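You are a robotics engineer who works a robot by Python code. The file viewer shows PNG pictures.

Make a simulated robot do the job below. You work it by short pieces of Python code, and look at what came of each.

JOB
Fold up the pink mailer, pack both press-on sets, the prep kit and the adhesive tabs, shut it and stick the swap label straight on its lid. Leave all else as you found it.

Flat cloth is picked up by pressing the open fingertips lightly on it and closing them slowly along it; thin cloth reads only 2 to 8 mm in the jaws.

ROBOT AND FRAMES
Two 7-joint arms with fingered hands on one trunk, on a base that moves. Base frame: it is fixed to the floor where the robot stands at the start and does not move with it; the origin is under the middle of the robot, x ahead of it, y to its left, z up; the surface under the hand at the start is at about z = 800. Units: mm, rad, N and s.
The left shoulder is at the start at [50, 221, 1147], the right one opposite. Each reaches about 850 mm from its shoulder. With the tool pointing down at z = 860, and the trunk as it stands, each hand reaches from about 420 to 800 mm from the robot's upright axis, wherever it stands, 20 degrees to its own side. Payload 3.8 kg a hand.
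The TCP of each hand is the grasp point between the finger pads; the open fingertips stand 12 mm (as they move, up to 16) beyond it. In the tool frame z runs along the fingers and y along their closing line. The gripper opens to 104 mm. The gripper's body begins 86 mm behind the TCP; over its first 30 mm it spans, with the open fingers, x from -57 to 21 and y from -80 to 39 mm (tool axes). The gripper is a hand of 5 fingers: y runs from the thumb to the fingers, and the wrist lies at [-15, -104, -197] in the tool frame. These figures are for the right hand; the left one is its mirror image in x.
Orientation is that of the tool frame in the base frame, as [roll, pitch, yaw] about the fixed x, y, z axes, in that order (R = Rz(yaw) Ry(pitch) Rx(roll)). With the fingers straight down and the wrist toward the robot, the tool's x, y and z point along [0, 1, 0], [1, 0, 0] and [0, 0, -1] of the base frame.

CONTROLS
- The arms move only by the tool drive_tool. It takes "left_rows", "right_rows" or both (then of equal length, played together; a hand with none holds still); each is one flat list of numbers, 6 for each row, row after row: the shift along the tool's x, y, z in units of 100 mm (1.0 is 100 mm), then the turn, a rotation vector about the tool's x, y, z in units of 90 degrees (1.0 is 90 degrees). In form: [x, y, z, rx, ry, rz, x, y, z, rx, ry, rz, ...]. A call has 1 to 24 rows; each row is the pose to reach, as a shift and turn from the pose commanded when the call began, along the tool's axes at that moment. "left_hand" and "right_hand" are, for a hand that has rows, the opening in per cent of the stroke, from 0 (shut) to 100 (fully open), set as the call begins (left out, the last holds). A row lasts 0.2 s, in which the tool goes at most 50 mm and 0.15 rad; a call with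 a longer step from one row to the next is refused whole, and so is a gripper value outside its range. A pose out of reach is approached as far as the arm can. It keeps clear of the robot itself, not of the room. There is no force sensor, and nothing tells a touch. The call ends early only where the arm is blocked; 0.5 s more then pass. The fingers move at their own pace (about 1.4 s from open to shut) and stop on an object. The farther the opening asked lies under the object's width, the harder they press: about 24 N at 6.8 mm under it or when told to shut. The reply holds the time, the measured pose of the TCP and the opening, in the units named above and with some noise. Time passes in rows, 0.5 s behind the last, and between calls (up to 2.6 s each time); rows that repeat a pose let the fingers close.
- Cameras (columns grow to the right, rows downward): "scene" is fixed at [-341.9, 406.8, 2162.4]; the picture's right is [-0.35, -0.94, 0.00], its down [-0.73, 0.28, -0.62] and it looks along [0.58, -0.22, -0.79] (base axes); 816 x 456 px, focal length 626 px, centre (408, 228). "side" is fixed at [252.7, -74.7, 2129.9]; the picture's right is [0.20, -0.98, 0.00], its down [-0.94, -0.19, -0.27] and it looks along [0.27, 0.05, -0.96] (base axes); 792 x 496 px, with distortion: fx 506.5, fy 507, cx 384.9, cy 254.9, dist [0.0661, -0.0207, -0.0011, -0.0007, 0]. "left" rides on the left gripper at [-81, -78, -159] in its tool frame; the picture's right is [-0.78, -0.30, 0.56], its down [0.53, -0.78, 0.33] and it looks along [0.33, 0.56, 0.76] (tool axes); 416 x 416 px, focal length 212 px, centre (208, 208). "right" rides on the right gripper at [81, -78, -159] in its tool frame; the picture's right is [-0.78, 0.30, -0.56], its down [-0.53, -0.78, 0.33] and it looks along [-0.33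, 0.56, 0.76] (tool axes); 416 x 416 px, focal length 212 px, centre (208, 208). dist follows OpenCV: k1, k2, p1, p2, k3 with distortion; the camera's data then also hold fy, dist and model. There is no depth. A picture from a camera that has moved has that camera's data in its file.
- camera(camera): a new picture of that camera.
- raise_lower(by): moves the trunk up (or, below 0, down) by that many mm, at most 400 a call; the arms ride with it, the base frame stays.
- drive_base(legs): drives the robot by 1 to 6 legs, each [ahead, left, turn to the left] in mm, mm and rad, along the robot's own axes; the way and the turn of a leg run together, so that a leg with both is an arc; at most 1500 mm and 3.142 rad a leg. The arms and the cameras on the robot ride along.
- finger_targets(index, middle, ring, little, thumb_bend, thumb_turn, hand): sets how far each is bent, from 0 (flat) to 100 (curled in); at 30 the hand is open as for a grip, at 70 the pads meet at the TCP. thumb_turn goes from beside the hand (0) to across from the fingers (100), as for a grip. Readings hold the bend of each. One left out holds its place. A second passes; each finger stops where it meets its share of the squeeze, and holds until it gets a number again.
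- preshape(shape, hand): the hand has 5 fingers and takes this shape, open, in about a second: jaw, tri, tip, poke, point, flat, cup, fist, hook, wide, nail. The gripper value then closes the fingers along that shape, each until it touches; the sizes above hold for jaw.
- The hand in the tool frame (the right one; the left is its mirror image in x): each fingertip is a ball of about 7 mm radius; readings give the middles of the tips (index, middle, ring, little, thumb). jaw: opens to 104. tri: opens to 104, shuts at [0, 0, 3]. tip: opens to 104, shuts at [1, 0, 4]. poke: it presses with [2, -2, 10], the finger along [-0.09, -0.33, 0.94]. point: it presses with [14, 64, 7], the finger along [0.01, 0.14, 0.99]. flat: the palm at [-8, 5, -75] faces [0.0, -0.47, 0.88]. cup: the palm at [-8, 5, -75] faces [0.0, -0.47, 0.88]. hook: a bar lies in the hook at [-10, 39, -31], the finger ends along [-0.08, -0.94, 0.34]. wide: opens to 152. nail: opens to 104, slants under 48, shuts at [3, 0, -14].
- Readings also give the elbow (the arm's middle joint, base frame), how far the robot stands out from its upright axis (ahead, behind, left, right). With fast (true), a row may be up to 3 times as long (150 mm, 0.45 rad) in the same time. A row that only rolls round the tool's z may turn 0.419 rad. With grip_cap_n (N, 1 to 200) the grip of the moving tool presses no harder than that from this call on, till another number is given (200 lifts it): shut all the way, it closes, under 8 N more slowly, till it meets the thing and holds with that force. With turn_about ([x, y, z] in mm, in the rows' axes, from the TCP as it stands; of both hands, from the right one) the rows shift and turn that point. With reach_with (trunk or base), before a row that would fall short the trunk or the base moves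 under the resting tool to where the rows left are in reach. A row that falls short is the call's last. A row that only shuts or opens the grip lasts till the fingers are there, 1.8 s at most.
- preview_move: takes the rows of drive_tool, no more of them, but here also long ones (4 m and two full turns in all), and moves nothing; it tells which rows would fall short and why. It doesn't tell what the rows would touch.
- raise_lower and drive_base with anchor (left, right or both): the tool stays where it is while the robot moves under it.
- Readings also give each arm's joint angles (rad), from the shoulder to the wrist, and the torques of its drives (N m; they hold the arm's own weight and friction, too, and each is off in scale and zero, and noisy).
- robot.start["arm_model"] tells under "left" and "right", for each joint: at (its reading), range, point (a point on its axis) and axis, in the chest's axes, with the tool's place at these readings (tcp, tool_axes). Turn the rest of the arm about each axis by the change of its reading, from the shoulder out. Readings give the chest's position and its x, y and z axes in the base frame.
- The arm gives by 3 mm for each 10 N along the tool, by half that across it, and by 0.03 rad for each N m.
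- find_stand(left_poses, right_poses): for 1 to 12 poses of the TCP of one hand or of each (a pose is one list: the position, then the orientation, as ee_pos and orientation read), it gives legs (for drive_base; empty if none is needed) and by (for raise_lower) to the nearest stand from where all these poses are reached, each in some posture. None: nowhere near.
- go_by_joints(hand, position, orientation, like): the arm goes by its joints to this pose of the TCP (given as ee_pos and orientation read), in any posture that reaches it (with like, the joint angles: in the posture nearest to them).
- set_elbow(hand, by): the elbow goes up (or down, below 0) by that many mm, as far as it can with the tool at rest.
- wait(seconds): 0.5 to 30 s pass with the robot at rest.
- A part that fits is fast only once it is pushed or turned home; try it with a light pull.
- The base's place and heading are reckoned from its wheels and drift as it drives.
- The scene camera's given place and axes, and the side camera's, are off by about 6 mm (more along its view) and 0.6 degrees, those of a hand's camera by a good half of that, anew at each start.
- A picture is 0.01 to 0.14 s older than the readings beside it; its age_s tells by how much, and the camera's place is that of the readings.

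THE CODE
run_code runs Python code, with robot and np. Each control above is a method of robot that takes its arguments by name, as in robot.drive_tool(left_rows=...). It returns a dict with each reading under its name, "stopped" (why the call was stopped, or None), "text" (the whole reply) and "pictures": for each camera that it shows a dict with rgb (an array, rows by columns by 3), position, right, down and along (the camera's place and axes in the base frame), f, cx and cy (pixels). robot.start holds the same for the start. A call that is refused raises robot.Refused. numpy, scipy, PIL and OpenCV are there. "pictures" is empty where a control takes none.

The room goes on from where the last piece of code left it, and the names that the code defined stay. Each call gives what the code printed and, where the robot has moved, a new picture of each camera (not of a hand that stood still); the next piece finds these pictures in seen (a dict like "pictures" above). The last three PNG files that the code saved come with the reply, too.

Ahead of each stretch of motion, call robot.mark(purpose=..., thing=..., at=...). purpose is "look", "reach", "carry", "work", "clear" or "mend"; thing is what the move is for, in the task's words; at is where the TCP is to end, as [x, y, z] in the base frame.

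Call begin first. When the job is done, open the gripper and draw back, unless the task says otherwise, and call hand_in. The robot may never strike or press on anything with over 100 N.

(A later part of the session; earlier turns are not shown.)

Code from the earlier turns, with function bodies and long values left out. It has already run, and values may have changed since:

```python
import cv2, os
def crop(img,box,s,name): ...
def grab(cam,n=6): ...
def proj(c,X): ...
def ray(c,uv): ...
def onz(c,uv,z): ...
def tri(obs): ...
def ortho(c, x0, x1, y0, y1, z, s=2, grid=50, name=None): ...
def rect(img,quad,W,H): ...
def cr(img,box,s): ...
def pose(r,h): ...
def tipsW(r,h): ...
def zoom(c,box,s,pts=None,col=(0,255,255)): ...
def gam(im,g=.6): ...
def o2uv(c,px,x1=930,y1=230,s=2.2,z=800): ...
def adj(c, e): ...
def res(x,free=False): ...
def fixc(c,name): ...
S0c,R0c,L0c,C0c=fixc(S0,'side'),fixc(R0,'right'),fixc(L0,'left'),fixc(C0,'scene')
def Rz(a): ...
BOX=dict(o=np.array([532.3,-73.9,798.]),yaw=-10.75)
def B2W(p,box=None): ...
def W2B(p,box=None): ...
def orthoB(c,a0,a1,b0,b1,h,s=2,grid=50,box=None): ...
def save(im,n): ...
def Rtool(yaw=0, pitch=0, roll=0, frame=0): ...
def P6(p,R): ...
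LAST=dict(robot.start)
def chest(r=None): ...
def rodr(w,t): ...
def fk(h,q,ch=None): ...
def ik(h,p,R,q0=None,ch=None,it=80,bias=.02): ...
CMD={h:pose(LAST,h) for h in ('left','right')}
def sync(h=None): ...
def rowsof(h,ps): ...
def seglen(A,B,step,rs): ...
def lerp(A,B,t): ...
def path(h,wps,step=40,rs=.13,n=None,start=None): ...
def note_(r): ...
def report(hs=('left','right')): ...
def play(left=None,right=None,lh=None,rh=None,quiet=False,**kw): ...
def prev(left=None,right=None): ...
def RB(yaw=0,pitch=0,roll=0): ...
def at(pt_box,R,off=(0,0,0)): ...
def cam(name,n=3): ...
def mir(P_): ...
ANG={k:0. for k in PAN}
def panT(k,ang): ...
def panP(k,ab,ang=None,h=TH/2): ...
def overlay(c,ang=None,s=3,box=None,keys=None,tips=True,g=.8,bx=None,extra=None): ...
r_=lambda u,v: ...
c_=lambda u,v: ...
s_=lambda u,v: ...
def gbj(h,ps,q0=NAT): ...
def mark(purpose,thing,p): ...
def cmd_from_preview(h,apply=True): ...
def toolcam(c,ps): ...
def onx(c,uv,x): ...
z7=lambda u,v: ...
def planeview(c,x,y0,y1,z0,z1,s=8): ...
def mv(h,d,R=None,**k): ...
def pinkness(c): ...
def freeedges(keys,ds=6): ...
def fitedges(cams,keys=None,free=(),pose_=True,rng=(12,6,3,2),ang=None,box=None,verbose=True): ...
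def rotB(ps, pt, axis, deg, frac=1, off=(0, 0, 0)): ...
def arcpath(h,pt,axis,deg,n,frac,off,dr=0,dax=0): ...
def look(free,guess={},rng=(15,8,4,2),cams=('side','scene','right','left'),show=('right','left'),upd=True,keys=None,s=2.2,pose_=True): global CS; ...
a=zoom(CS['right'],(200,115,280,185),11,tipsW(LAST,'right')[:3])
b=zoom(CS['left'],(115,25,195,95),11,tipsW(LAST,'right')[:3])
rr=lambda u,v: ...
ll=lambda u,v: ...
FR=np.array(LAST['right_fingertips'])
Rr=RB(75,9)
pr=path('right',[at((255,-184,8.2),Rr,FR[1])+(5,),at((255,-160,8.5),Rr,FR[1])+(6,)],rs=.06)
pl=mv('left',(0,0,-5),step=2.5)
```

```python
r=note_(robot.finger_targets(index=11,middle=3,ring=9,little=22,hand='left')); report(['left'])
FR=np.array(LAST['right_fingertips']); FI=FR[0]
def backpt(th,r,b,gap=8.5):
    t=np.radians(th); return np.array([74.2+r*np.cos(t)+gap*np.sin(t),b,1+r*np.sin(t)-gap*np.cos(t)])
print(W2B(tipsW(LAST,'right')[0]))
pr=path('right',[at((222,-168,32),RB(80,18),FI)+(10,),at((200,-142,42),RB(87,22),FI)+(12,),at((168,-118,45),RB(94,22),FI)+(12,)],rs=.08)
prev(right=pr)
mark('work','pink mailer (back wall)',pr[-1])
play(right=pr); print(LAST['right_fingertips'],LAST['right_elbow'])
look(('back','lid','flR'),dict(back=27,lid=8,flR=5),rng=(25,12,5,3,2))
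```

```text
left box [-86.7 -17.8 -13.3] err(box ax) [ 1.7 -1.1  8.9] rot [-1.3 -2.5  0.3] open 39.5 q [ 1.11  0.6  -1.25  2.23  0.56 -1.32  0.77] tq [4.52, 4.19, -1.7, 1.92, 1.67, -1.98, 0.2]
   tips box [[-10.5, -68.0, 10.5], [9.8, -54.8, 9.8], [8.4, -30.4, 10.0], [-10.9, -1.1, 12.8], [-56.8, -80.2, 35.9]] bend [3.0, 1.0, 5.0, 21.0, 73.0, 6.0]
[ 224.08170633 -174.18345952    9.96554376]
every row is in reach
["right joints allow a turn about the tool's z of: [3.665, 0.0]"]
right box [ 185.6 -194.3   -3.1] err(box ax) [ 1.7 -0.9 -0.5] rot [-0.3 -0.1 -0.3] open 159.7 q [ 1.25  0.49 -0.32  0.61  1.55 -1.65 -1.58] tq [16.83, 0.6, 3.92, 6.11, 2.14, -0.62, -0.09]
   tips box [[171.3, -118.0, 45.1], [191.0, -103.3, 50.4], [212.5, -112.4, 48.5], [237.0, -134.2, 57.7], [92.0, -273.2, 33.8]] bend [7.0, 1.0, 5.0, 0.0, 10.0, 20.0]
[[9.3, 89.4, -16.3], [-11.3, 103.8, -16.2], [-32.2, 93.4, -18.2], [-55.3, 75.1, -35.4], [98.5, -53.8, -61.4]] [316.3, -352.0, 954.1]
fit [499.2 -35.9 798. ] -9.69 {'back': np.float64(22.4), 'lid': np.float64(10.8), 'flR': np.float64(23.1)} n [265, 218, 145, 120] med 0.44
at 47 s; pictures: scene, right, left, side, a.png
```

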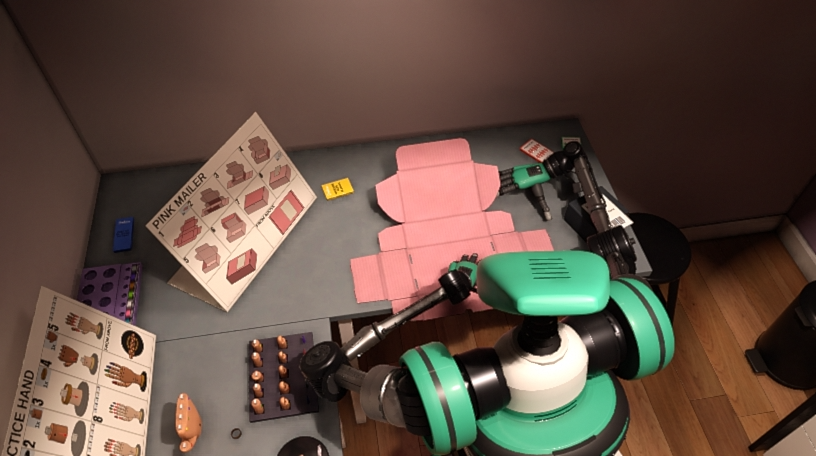

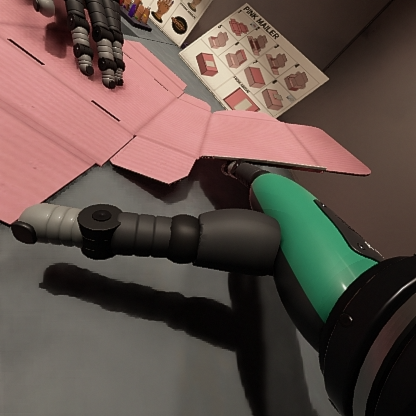

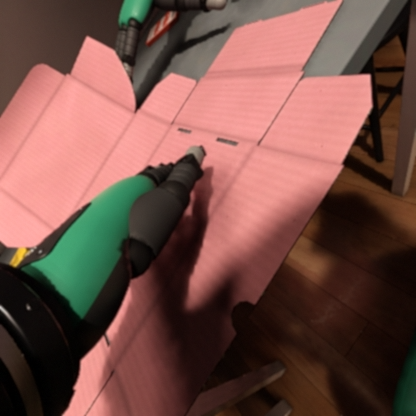

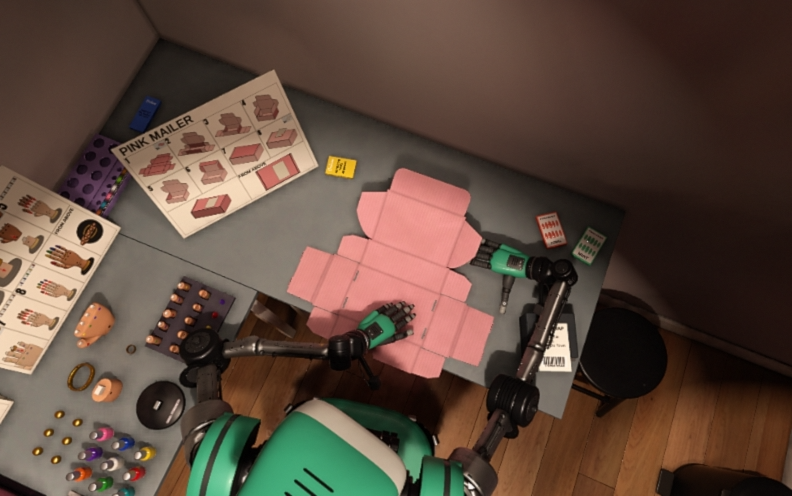

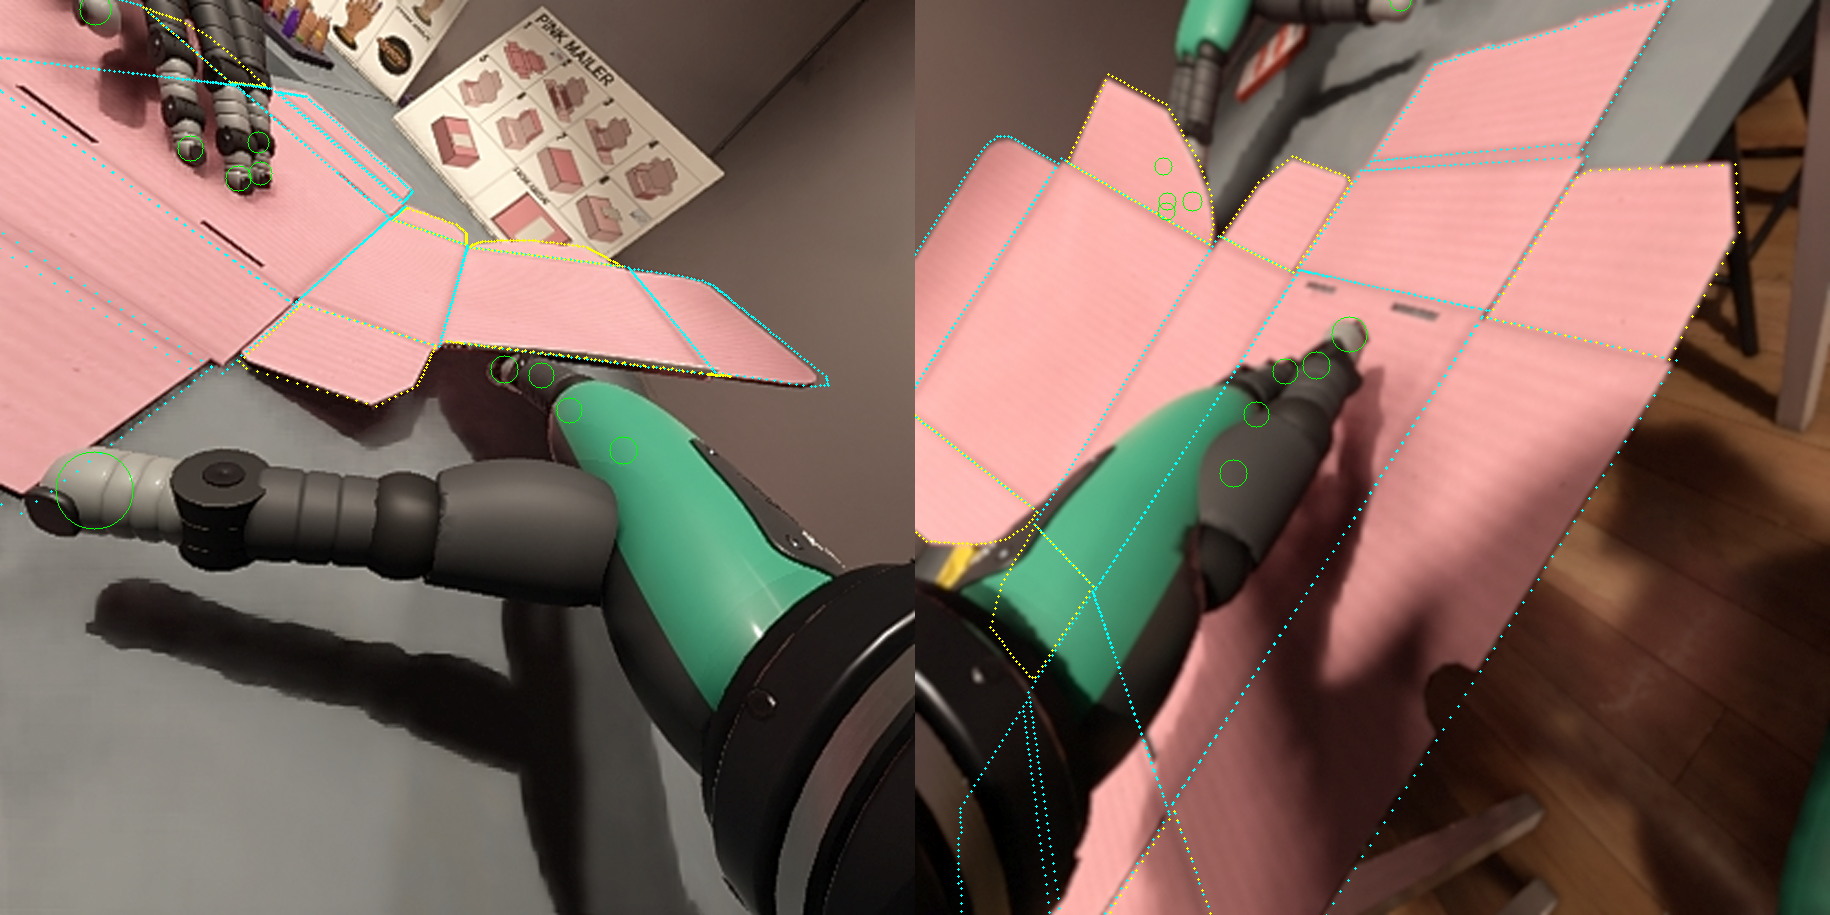

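```python
report()
FI=np.array(LAST['right_fingertips'][0])
t=W2B(CMD['right'][0]+CMD['right'][1]@FI); print(t,np.hypot(t[0]-74.2,t[2]),np.degrees(np.arctan2(t[2],t[0]-74.2)))
wp=[at(backpt(th,r,b),RB(yw,pt),FI)+(12,) for th,r,b,yw,pt in ((40,100,-121,92,24),(50,94,-114,94,24),(62,90,-108,97,22),(75,88,-104,100,20))]
pr=path('right',wp,rs=.08); prev(right=pr)
mark('work','pink mailer (back wall)',pr[-1])
play(right=pr); print(LAST['right_fingertips'],LAST['right_elbow']); report(['left'])
look(('back','lid','flR'),dict(back=72,lid=5,flR=10),rng=(25,12,5,3,2))
```

```text
left box [-81.3 -14.5 -12.4] err(box ax) [ 2.3 -0.8  9.8] rot [-1.8 -2.9  0. ] open 39.5 q [ 1.1   0.61 -1.24  2.24  0.56 -1.31  0.77] tq [3.72, 1.61, -1.96, 1.8, 1.44, -1.55, 0.17]
   tips box [[-9.7, -67.4, 10.3], [11.7, -57.5, 9.8], [11.9, -31.2, 10.2], [-4.9, -1.8, 14.3], [-55.3, -78.1, 37.4]] bend [5.0, 3.0, 7.0, 21.0, 73.0, 6.0]
right box [ 181.  -205.    -3.1] err(box ax) [ 1.7 -0.9 -0.5] rot [-0.3 -0.1 -0.3] open 159.7 q [ 1.25  0.49 -0.32  0.61  1.55 -1.65 -1.58] tq [16.83, 0.6, 3.92, 6.11, 2.14, -0.62, -0.09]
   tips box [[170.6, -128.1, 45.1], [191.0, -114.4, 50.4], [212.0, -124.5, 48.5], [235.4, -147.6, 57.7], [83.4, -279.0, 33.8]] bend [7.0, 1.0, 5.0, 0.0, 10.0, 20.0]
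[ 168.56786772 -127.42518462   46.04143236] 105.0005140538078 26.00742925882579
every row is in reach
["right joints allow a turn about the tool's z of: [4.363, -0.524]"]
right box [ 128.1 -178.7   38.2] err(box ax) [0.1 0.9 0.3] rot [-0.2  0.3 -0.3] open 159.6 q [ 1.11  0.56 -0.34  1.03  1.65 -1.74 -1.38] tq [14.59, 2.98, 4.77, 5.24, 1.61, -0.45, -0.16]
   tips box [[99.7, -102.3, 89.1], [123.6, -85.8, 90.4], [146.3, -92.7, 86.8], [173.0, -111.5, 96.7], [43.3, -265.7, 78.2]] bend [3.0, 1.0, 5.0, 0.0, 10.0, 20.0]
[[15.4, 92.6, -20.7], [-11.0, 104.6, -17.9], [-32.2, 93.4, -18.2], [-55.3, 75.1, -35.4], [98.5, -53.8, -61.4]] [286.8, -367.0, 930.7]
left box [-81.6 -14.5 -12.6] err(box ax) [ 2.1 -0.9  9.6] rot [-1.8 -2.9  0. ] open 39.4 q [ 1.12  0.61 -1.26  2.24  0.56 -1.3   0.78] tq [4.14, 2.63, -1.28, 1.22, 1.4, -1.39, 0.22]
   tips box [[-10.5, -68.1, 10.5], [11.3, -56.4, 9.8], [11.6, -31.2, 10.0], [-5.2, -1.8, 14.0], [-55.6, -78.1, 37.2]] bend [5.0, 2.0, 7.0, 21.0, 73.0, 6.0]
fit [498.5 -35.  798. ] -9.48 {'back': np.float64(76.9), 'lid': np.float64(11.1), 'flR': np.float64(13.7)} n [245, 234, 112, 67] med 0.47
at 49 s; pictures: scene, right, side, a.png
```

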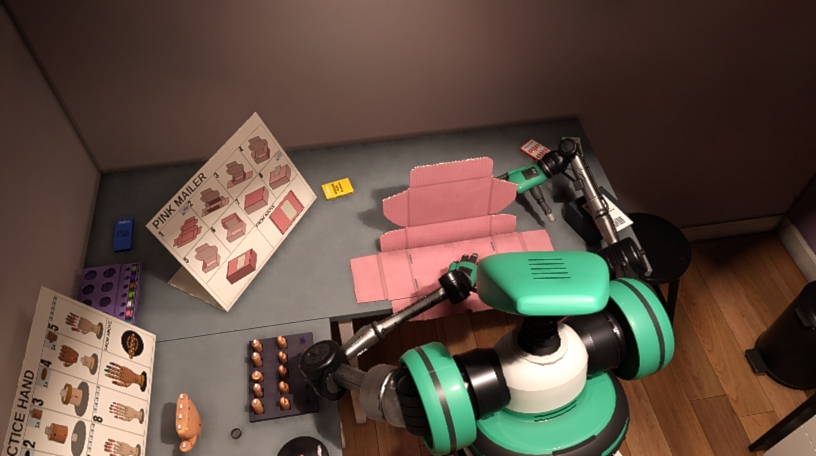

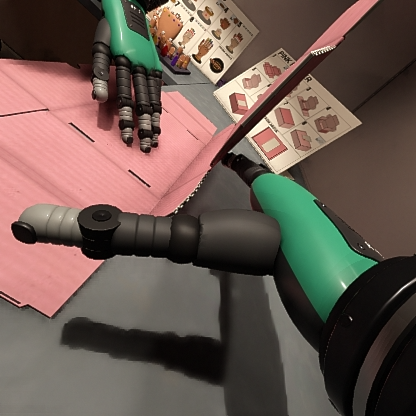

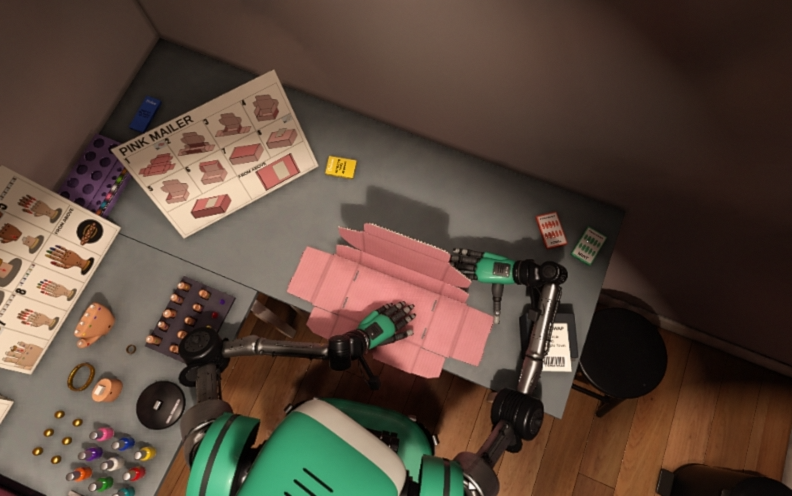

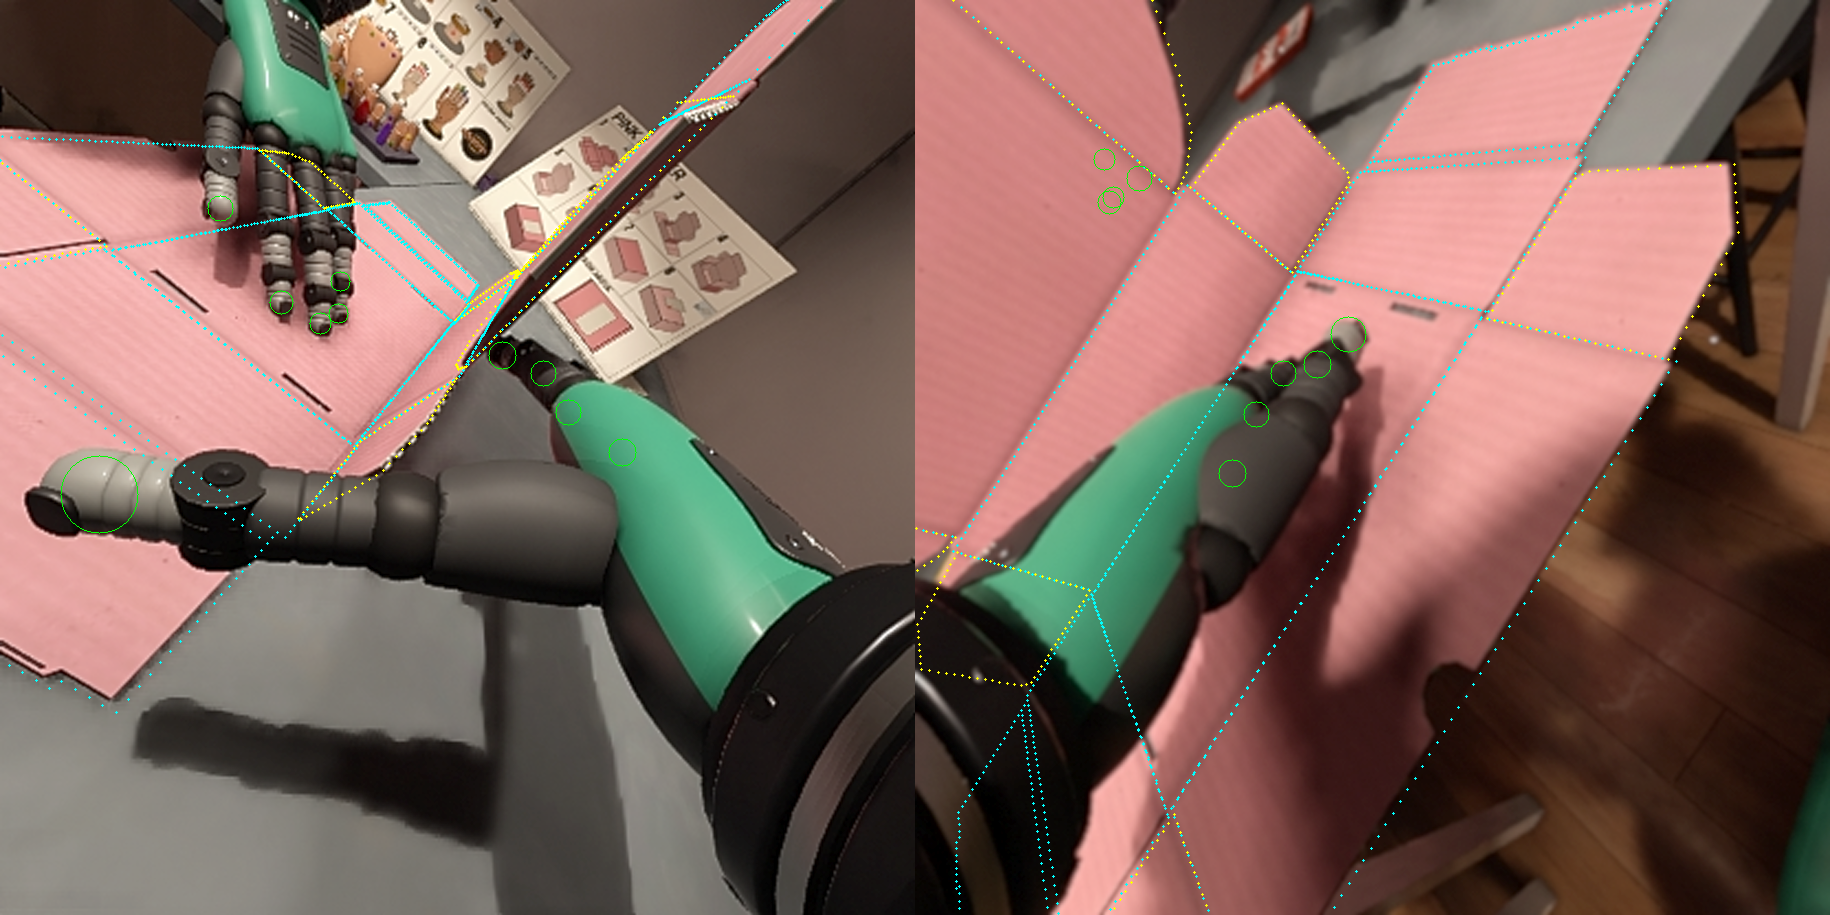

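```python
wp=[at(backpt(th,r,b),RB(yw,pt),FI)+(12,) for th,r,b,yw,pt in ((88,85,-103,101,18),(103,82,-103,101,16),(117,80,-103,101,14))]
pr=path('right',wp,rs=.08); prev(right=pr)
mark('work','pink mailer (back wall)',pr[-1])
play(right=pr); print(LAST['right_fingertips'],LAST['right_elbow'])
look(('back','lid','flR'),dict(back=119,lid=10,flR=10),rng=(25,12,5,3,2)); os.replace('a.png','b.png')
wp=[at(backpt(th,r,b),RB(yw,pt),FI)+(15,) for th,r,b,yw,pt in ((103,82,-103,101,16),(88,85,-103,101,18),(70,88,-104,100,20))]
play(right=path('right',wp,rs=.08))
look(('back','lid','flR'),dict(back=88,lid=4,flR=3),rng=(30,15,8,3,2))
```

```text
every row is in reach
["right joints allow a turn about the tool's z of: [4.014, -1.92]"]
right box [  68.5 -183.5   38.7] err(box ax) [-1.9 -1.   0. ] rot [0.2 0.2 0. ] open 163.2 q [ 0.91  0.68 -0.29  1.42  1.67 -1.72 -1.21] tq [11.81, 4.75, 5.5, 4.06, 0.84, -0.07, -0.17]
   tips box [[44.9, -101.7, 82.5], [61.7, -88.6, 77.0], [83.8, -92.8, 79.1], [110.7, -109.9, 91.3], [-15.3, -268.2, 85.3]] bend [3.0, 4.0, 5.0, 0.0, 10.0, 20.0]
[[7.7, 92.9, -21.7], [-11.4, 100.9, -14.0], [-32.2, 93.4, -18.2], [-55.3, 75.1, -35.4], [98.5, -53.8, -61.4]] [242.6, -400.2, 901.8]
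fit [499.7 -32.  798. ] -9.84 {'back': np.float64(111.7), 'lid': np.float64(18.7), 'flR': np.float64(-1.7)} n [136, 189, 85, 53] med 0.44
["right joints allow a turn about the tool's z of: [4.363, -0.524]"]
right box [ 134.8 -179.9   33.8] err(box ax) [-0.2 -0.3 -1.1] rot [ 0.   0.1 -0. ] open 161.1 q [ 1.13  0.54 -0.34  0.98  1.63 -1.74 -1.4 ] tq [14.04, 4.43, 5.3, 5.05, 1.2, 0.04, -0.06]
   tips box [[119.3, -105.7, 76.5], [130.5, -89.3, 81.5], [152.5, -94.0, 82.8], [179.3, -112.8, 92.7], [48.8, -267.3, 71.4]] bend [11.0, 4.0, 5.0, 0.0, 10.0, 21.0]
fit [498.4 -36.1 798. ] -9.52 {'back': np.float64(68.7), 'lid': np.float64(35.1), 'flR': np.float64(-14.2)} n [153, 130, 38, 85] med 0.43
at 52 s; pictures: scene, right, side, b.png, a.png
```

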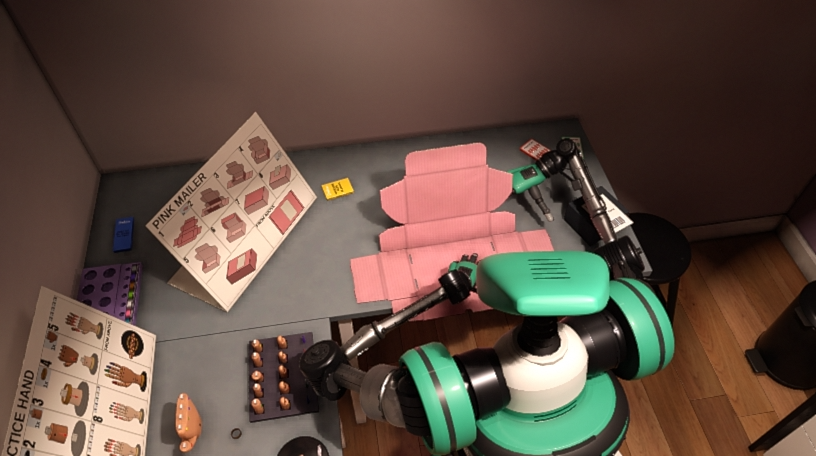

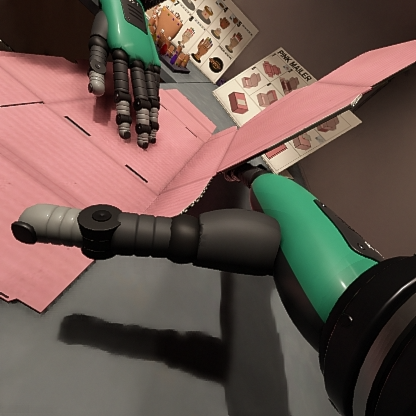

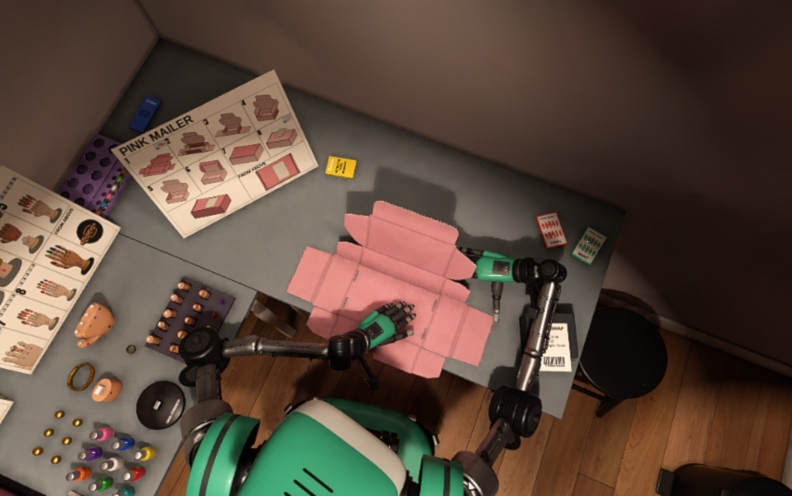

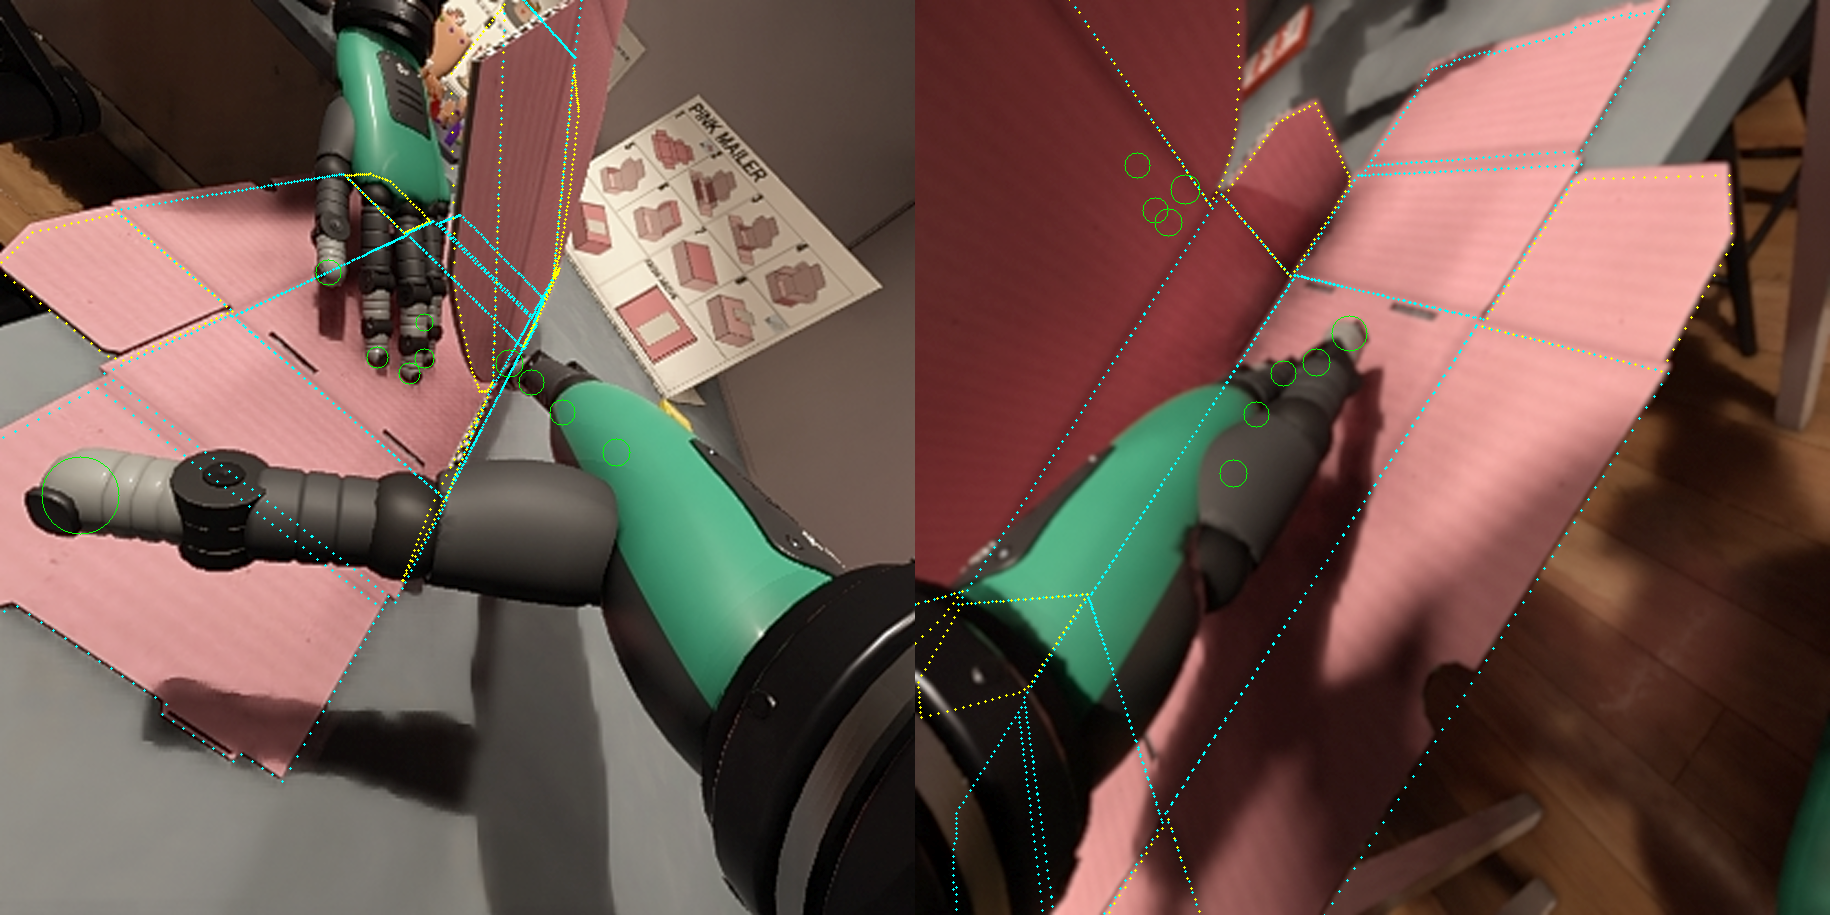

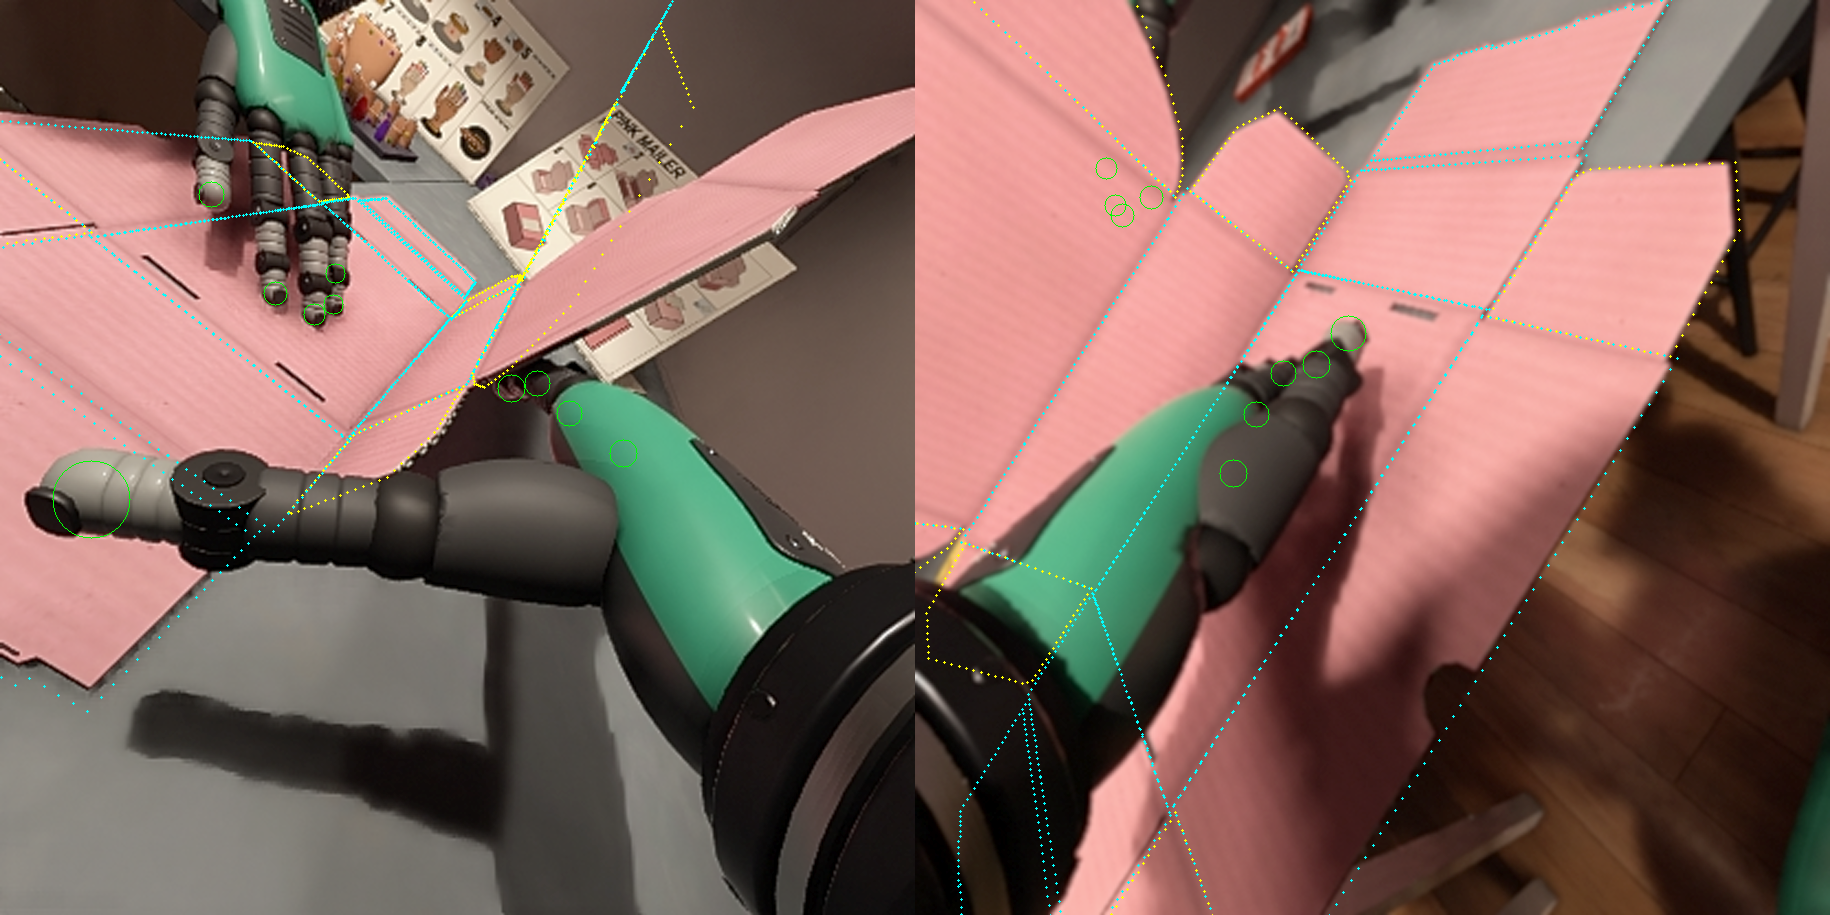

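```python
nb,na=fitedges(list(CS.values()),free=('back','lid','flR','tuck','flL'),ang={**ANG,'back':67,'lid':-4,'flR':3},rng=(20,10,5,3,2)); BOX.update(nb); ANG.update(na)
def pandist(k,Pb):
    t,R=panT(k,ANG); return ((np.atleast_2d(Pb)-t)@R)
print(pandist('lid',W2B(tipsW(LAST,'right'))).round(1)); print(LAST['right_fingertips'])
save(np.hstack([overlay(CS['right'],s=2.2),overlay(CS['right'],s=8.8,box=(190,120,294,224),g=.5,keys=[])]),'a.png')
```

```text
fit [498.3 -36.3 798. ] -9.44 {'back': np.float64(66.2), 'lid': np.float64(7.3), 'flR': np.float64(12.7), 'tuck': np.float64(0.0), 'flL': np.float64(-0.6)} n [216, 191, 127, 82] med 0.45
[[ 160.1 -102.1  -11.6]
 [ 168.1  -85.7  -21.1]
 [ 175.6  -90.6  -41.7]
 [ 192.6 -109.5  -64.5]
 [ 134.9 -263.1   55.7]]
[[2.5, 85.8, -14.2], [-11.4, 100.9, -14.0], [-32.2, 93.4, -18.2], [-55.3, 75.1, -35.4], [100.0, -54.0, -59.5]]
at 52 s; pictures: a.png
```

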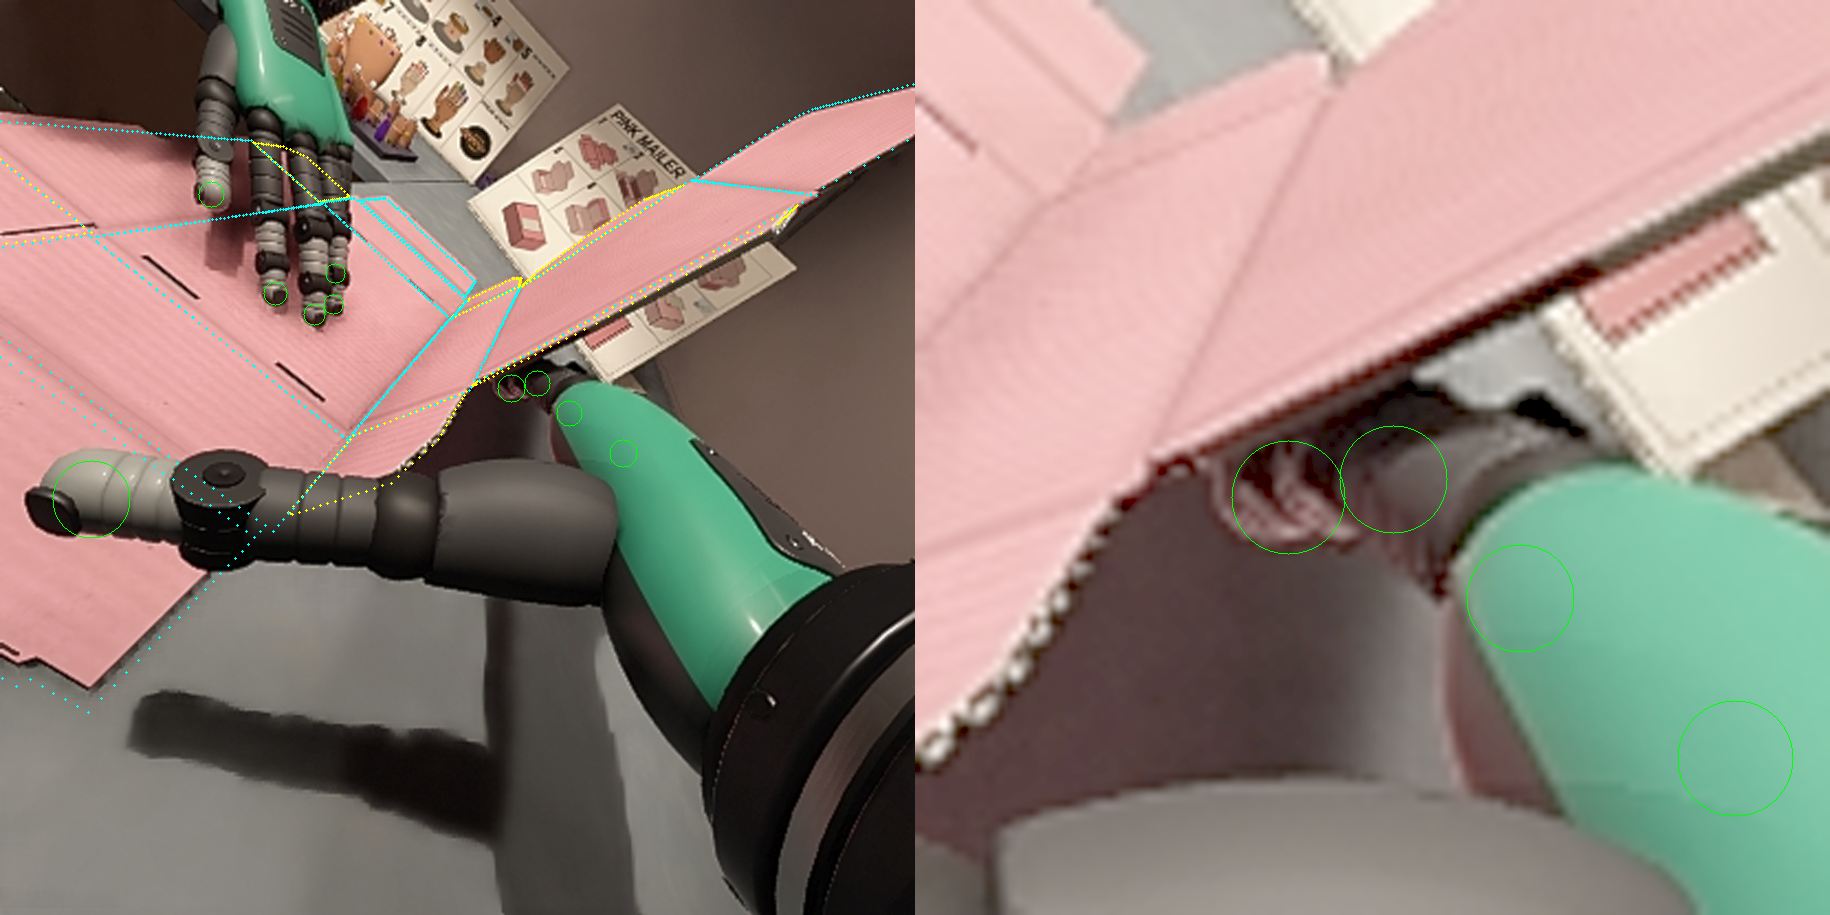

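```python
wp=[at(backpt(th,r,b),RB(yw,pt),FI)+(15,) for th,r,b,yw,pt in ((55,92,-108,97,22),(36,96,-114,93,24))]
pr=path('right',wp,rs=.08); mark('work','pink mailer (back wall)',pr[-1])
play(right=pr); print(LAST['right_fingertips'])
look(('back','lid','flR','tuck'),dict(back=48,lid=3,flR=5),rng=(30,15,8,3,2))
print(pandist('lid',W2B(tipsW(LAST,'right'))).round(1))
```

```text
["right joints allow a turn about the tool's z of: [3.84, -0.175]"]
right box [ 170.6 -188.4    0.4] err(box ax) [0.5 0.  1.1] rot [-0.1  0.1 -0.1] open 160.9 q [ 1.22  0.48 -0.33  0.66  1.6  -1.66 -1.57] tq [15.45, 2.94, 4.0, 5.04, 1.11, -0.08, -0.08]
   tips box [[164.5, -116.0, 48.2], [177.7, -101.4, 54.1], [198.9, -108.9, 54.9], [223.2, -131.4, 63.1], [74.8, -267.4, 34.3]] bend [11.0, 4.0, 5.0, 0.0, 10.0, 21.0]
[[2.5, 85.8, -14.2], [-11.4, 100.9, -14.0], [-32.2, 93.4, -18.2], [-55.3, 75.1, -35.4], [99.8, -53.9, -60.8]]
fit [499.3 -36.9 798. ] -9.62 {'back': np.float64(48.9), 'lid': np.float64(5.5), 'flR': np.float64(11.1), 'tuck': np.float64(-1.3)} n [216, 199, 131, 106] med 0.49
[[ 165.2 -115.1  -37.5]
 [ 177.7 -100.5  -44.7]
 [ 190.7 -107.9  -61.5]
 [ 211.6 -130.3  -76.5]
 [ 102.  -266.8   27. ]]
at 54 s; pictures: scene, right, side, a.png
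```

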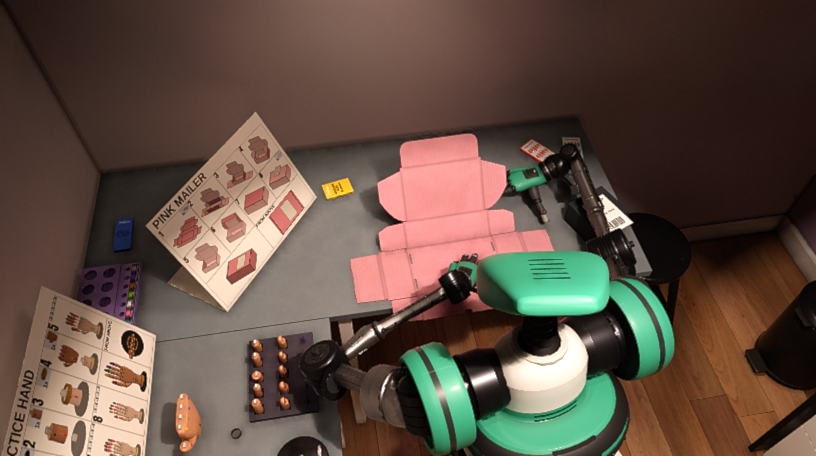

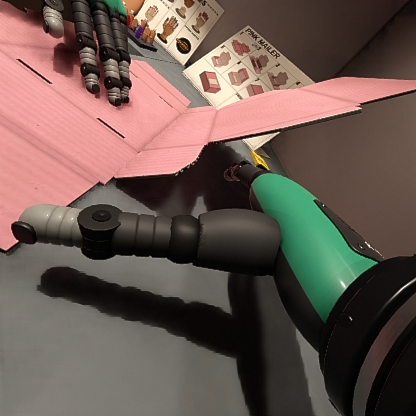

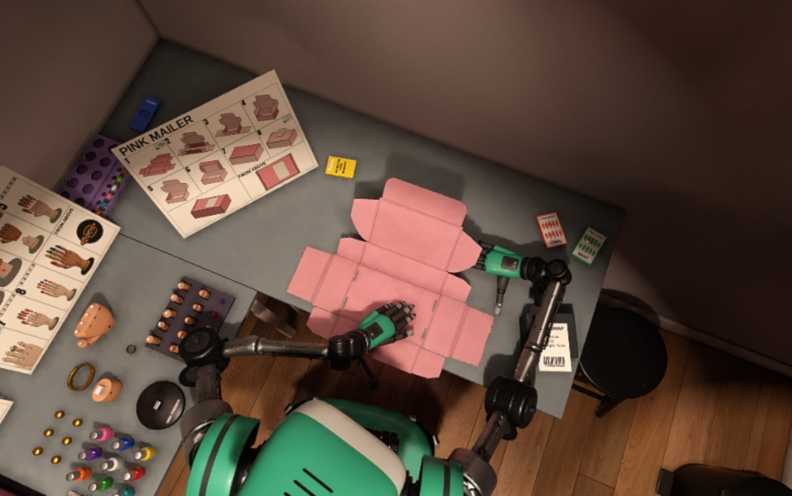

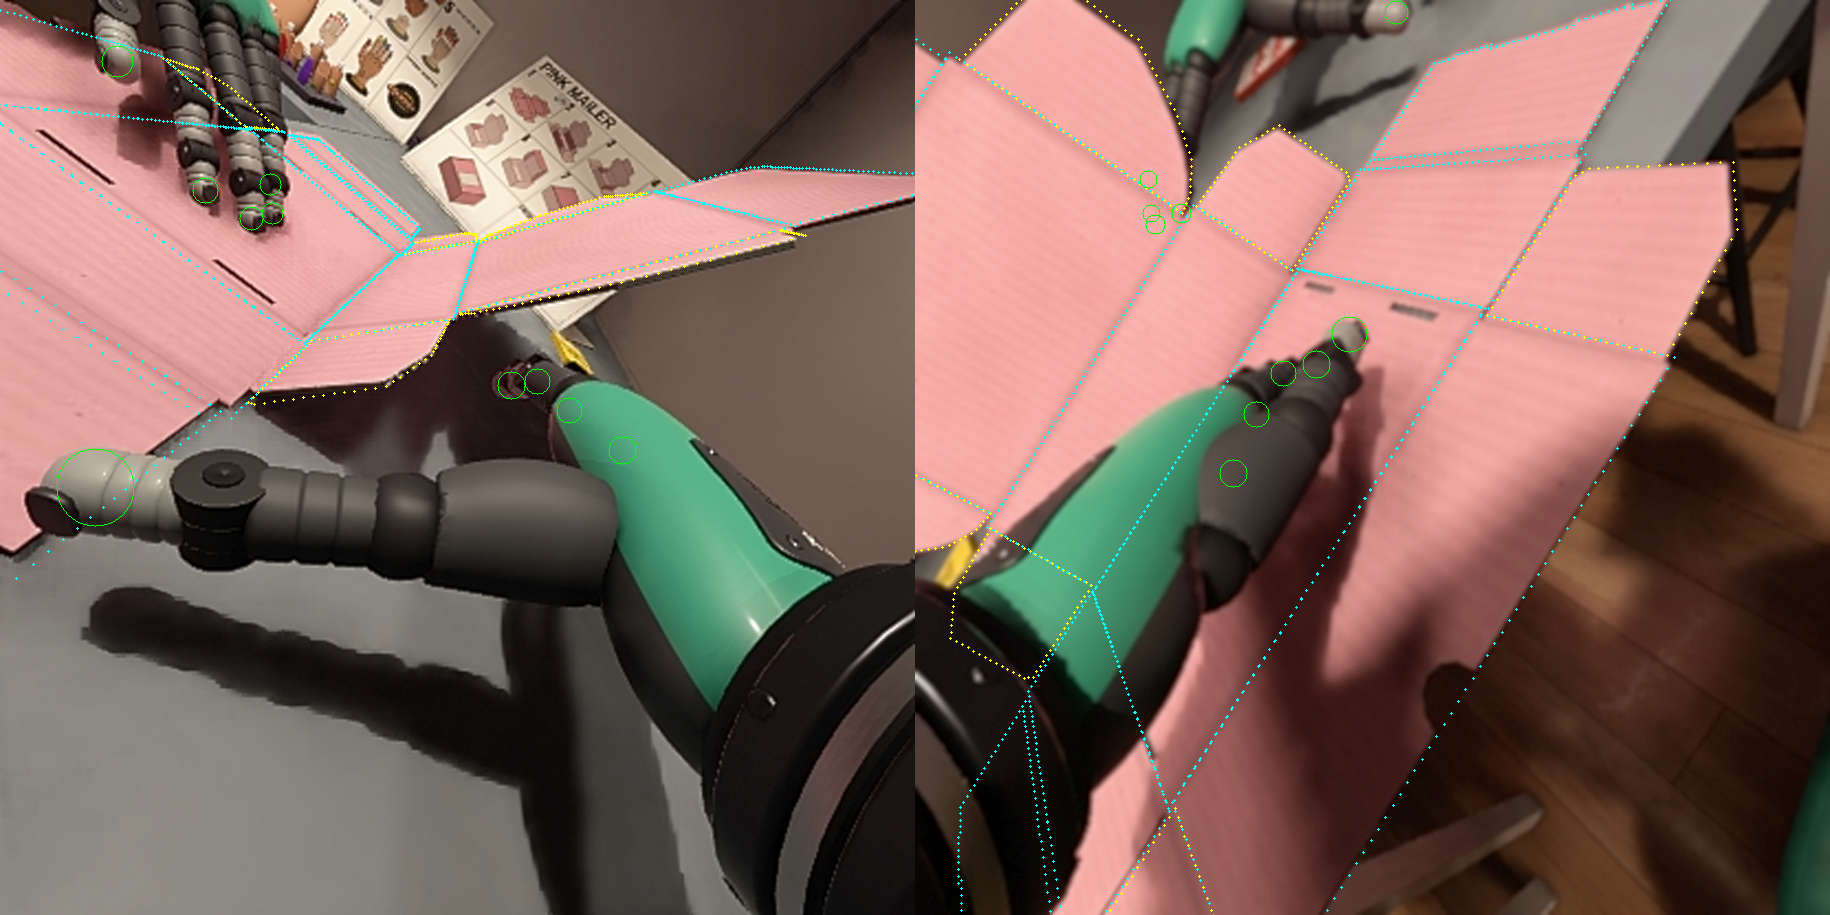

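```python
FI=np.array([5,88,-17.])
wp=[at(backpt(th,r,b),RB(yw,pt),FI)+(18,) for th,r,b,yw,pt in ((47,82,-102,95,24),(62,76,-100,98,22),(78,70,-98,100,19),(95,66,-97,101,16),(110,64,-97,101,14),(125,63,-97,101,12),(138,63,-97,100,10))]
pr=path('right',wp,rs=.08); prev(right=pr)
mark('work','pink mailer (back wall)',pr[-1])
play(right=pr); print(LAST['right_fingertips'],LAST['right_elbow'])
look(('back','lid'),dict(back=133,lid=10),rng=(25,12,5,3,2))
print(pandist('back',W2B(tipsW(LAST,'right'))).round(1))
```

```text
every row is in reach
["right joints allow a turn about the tool's z of: [2.443, -2.094]"]
right box [  53.1 -178.4   19.1] err(box ax) [0.6 0.2 1.7] rot [ 0.1 -0.2 -0.3] open 163.5 q [ 0.82  0.71 -0.29  1.54  1.62 -1.67 -1.17] tq [10.08, 4.74, 5.46, 3.77, 0.77, -0.36, -0.21]
   tips box [[38.0, -96.1, 50.1], [48.3, -81.2, 52.0], [69.8, -85.5, 53.5], [96.0, -102.3, 67.3], [-34.7, -258.1, 69.2]] bend [9.0, 4.0, 5.0, 0.0, 10.0, 21.0]
[[0.9, 87.8, -15.8], [-11.8, 100.9, -15.4], [-32.2, 93.4, -18.2], [-55.3, 75.1, -35.4], [99.8, -53.9, -60.8]] [226.2, -405.2, 895.5]
fit [499. -33. 798.] -9.76 {'back': np.float64(132.1), 'lid': np.float64(7.7)} n [145, 136, 119, 52] med 0.42
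[[ 134.2  -99.8   -6.1]
 [ 128.8  -84.8  -15.1]
 [ 115.5  -89.1  -32. ]
 [ 108.1 -105.9  -60.8]
 [ 196.9 -261.9   34.7]]
at 56 s; pictures: scene, right, side, a.png
```

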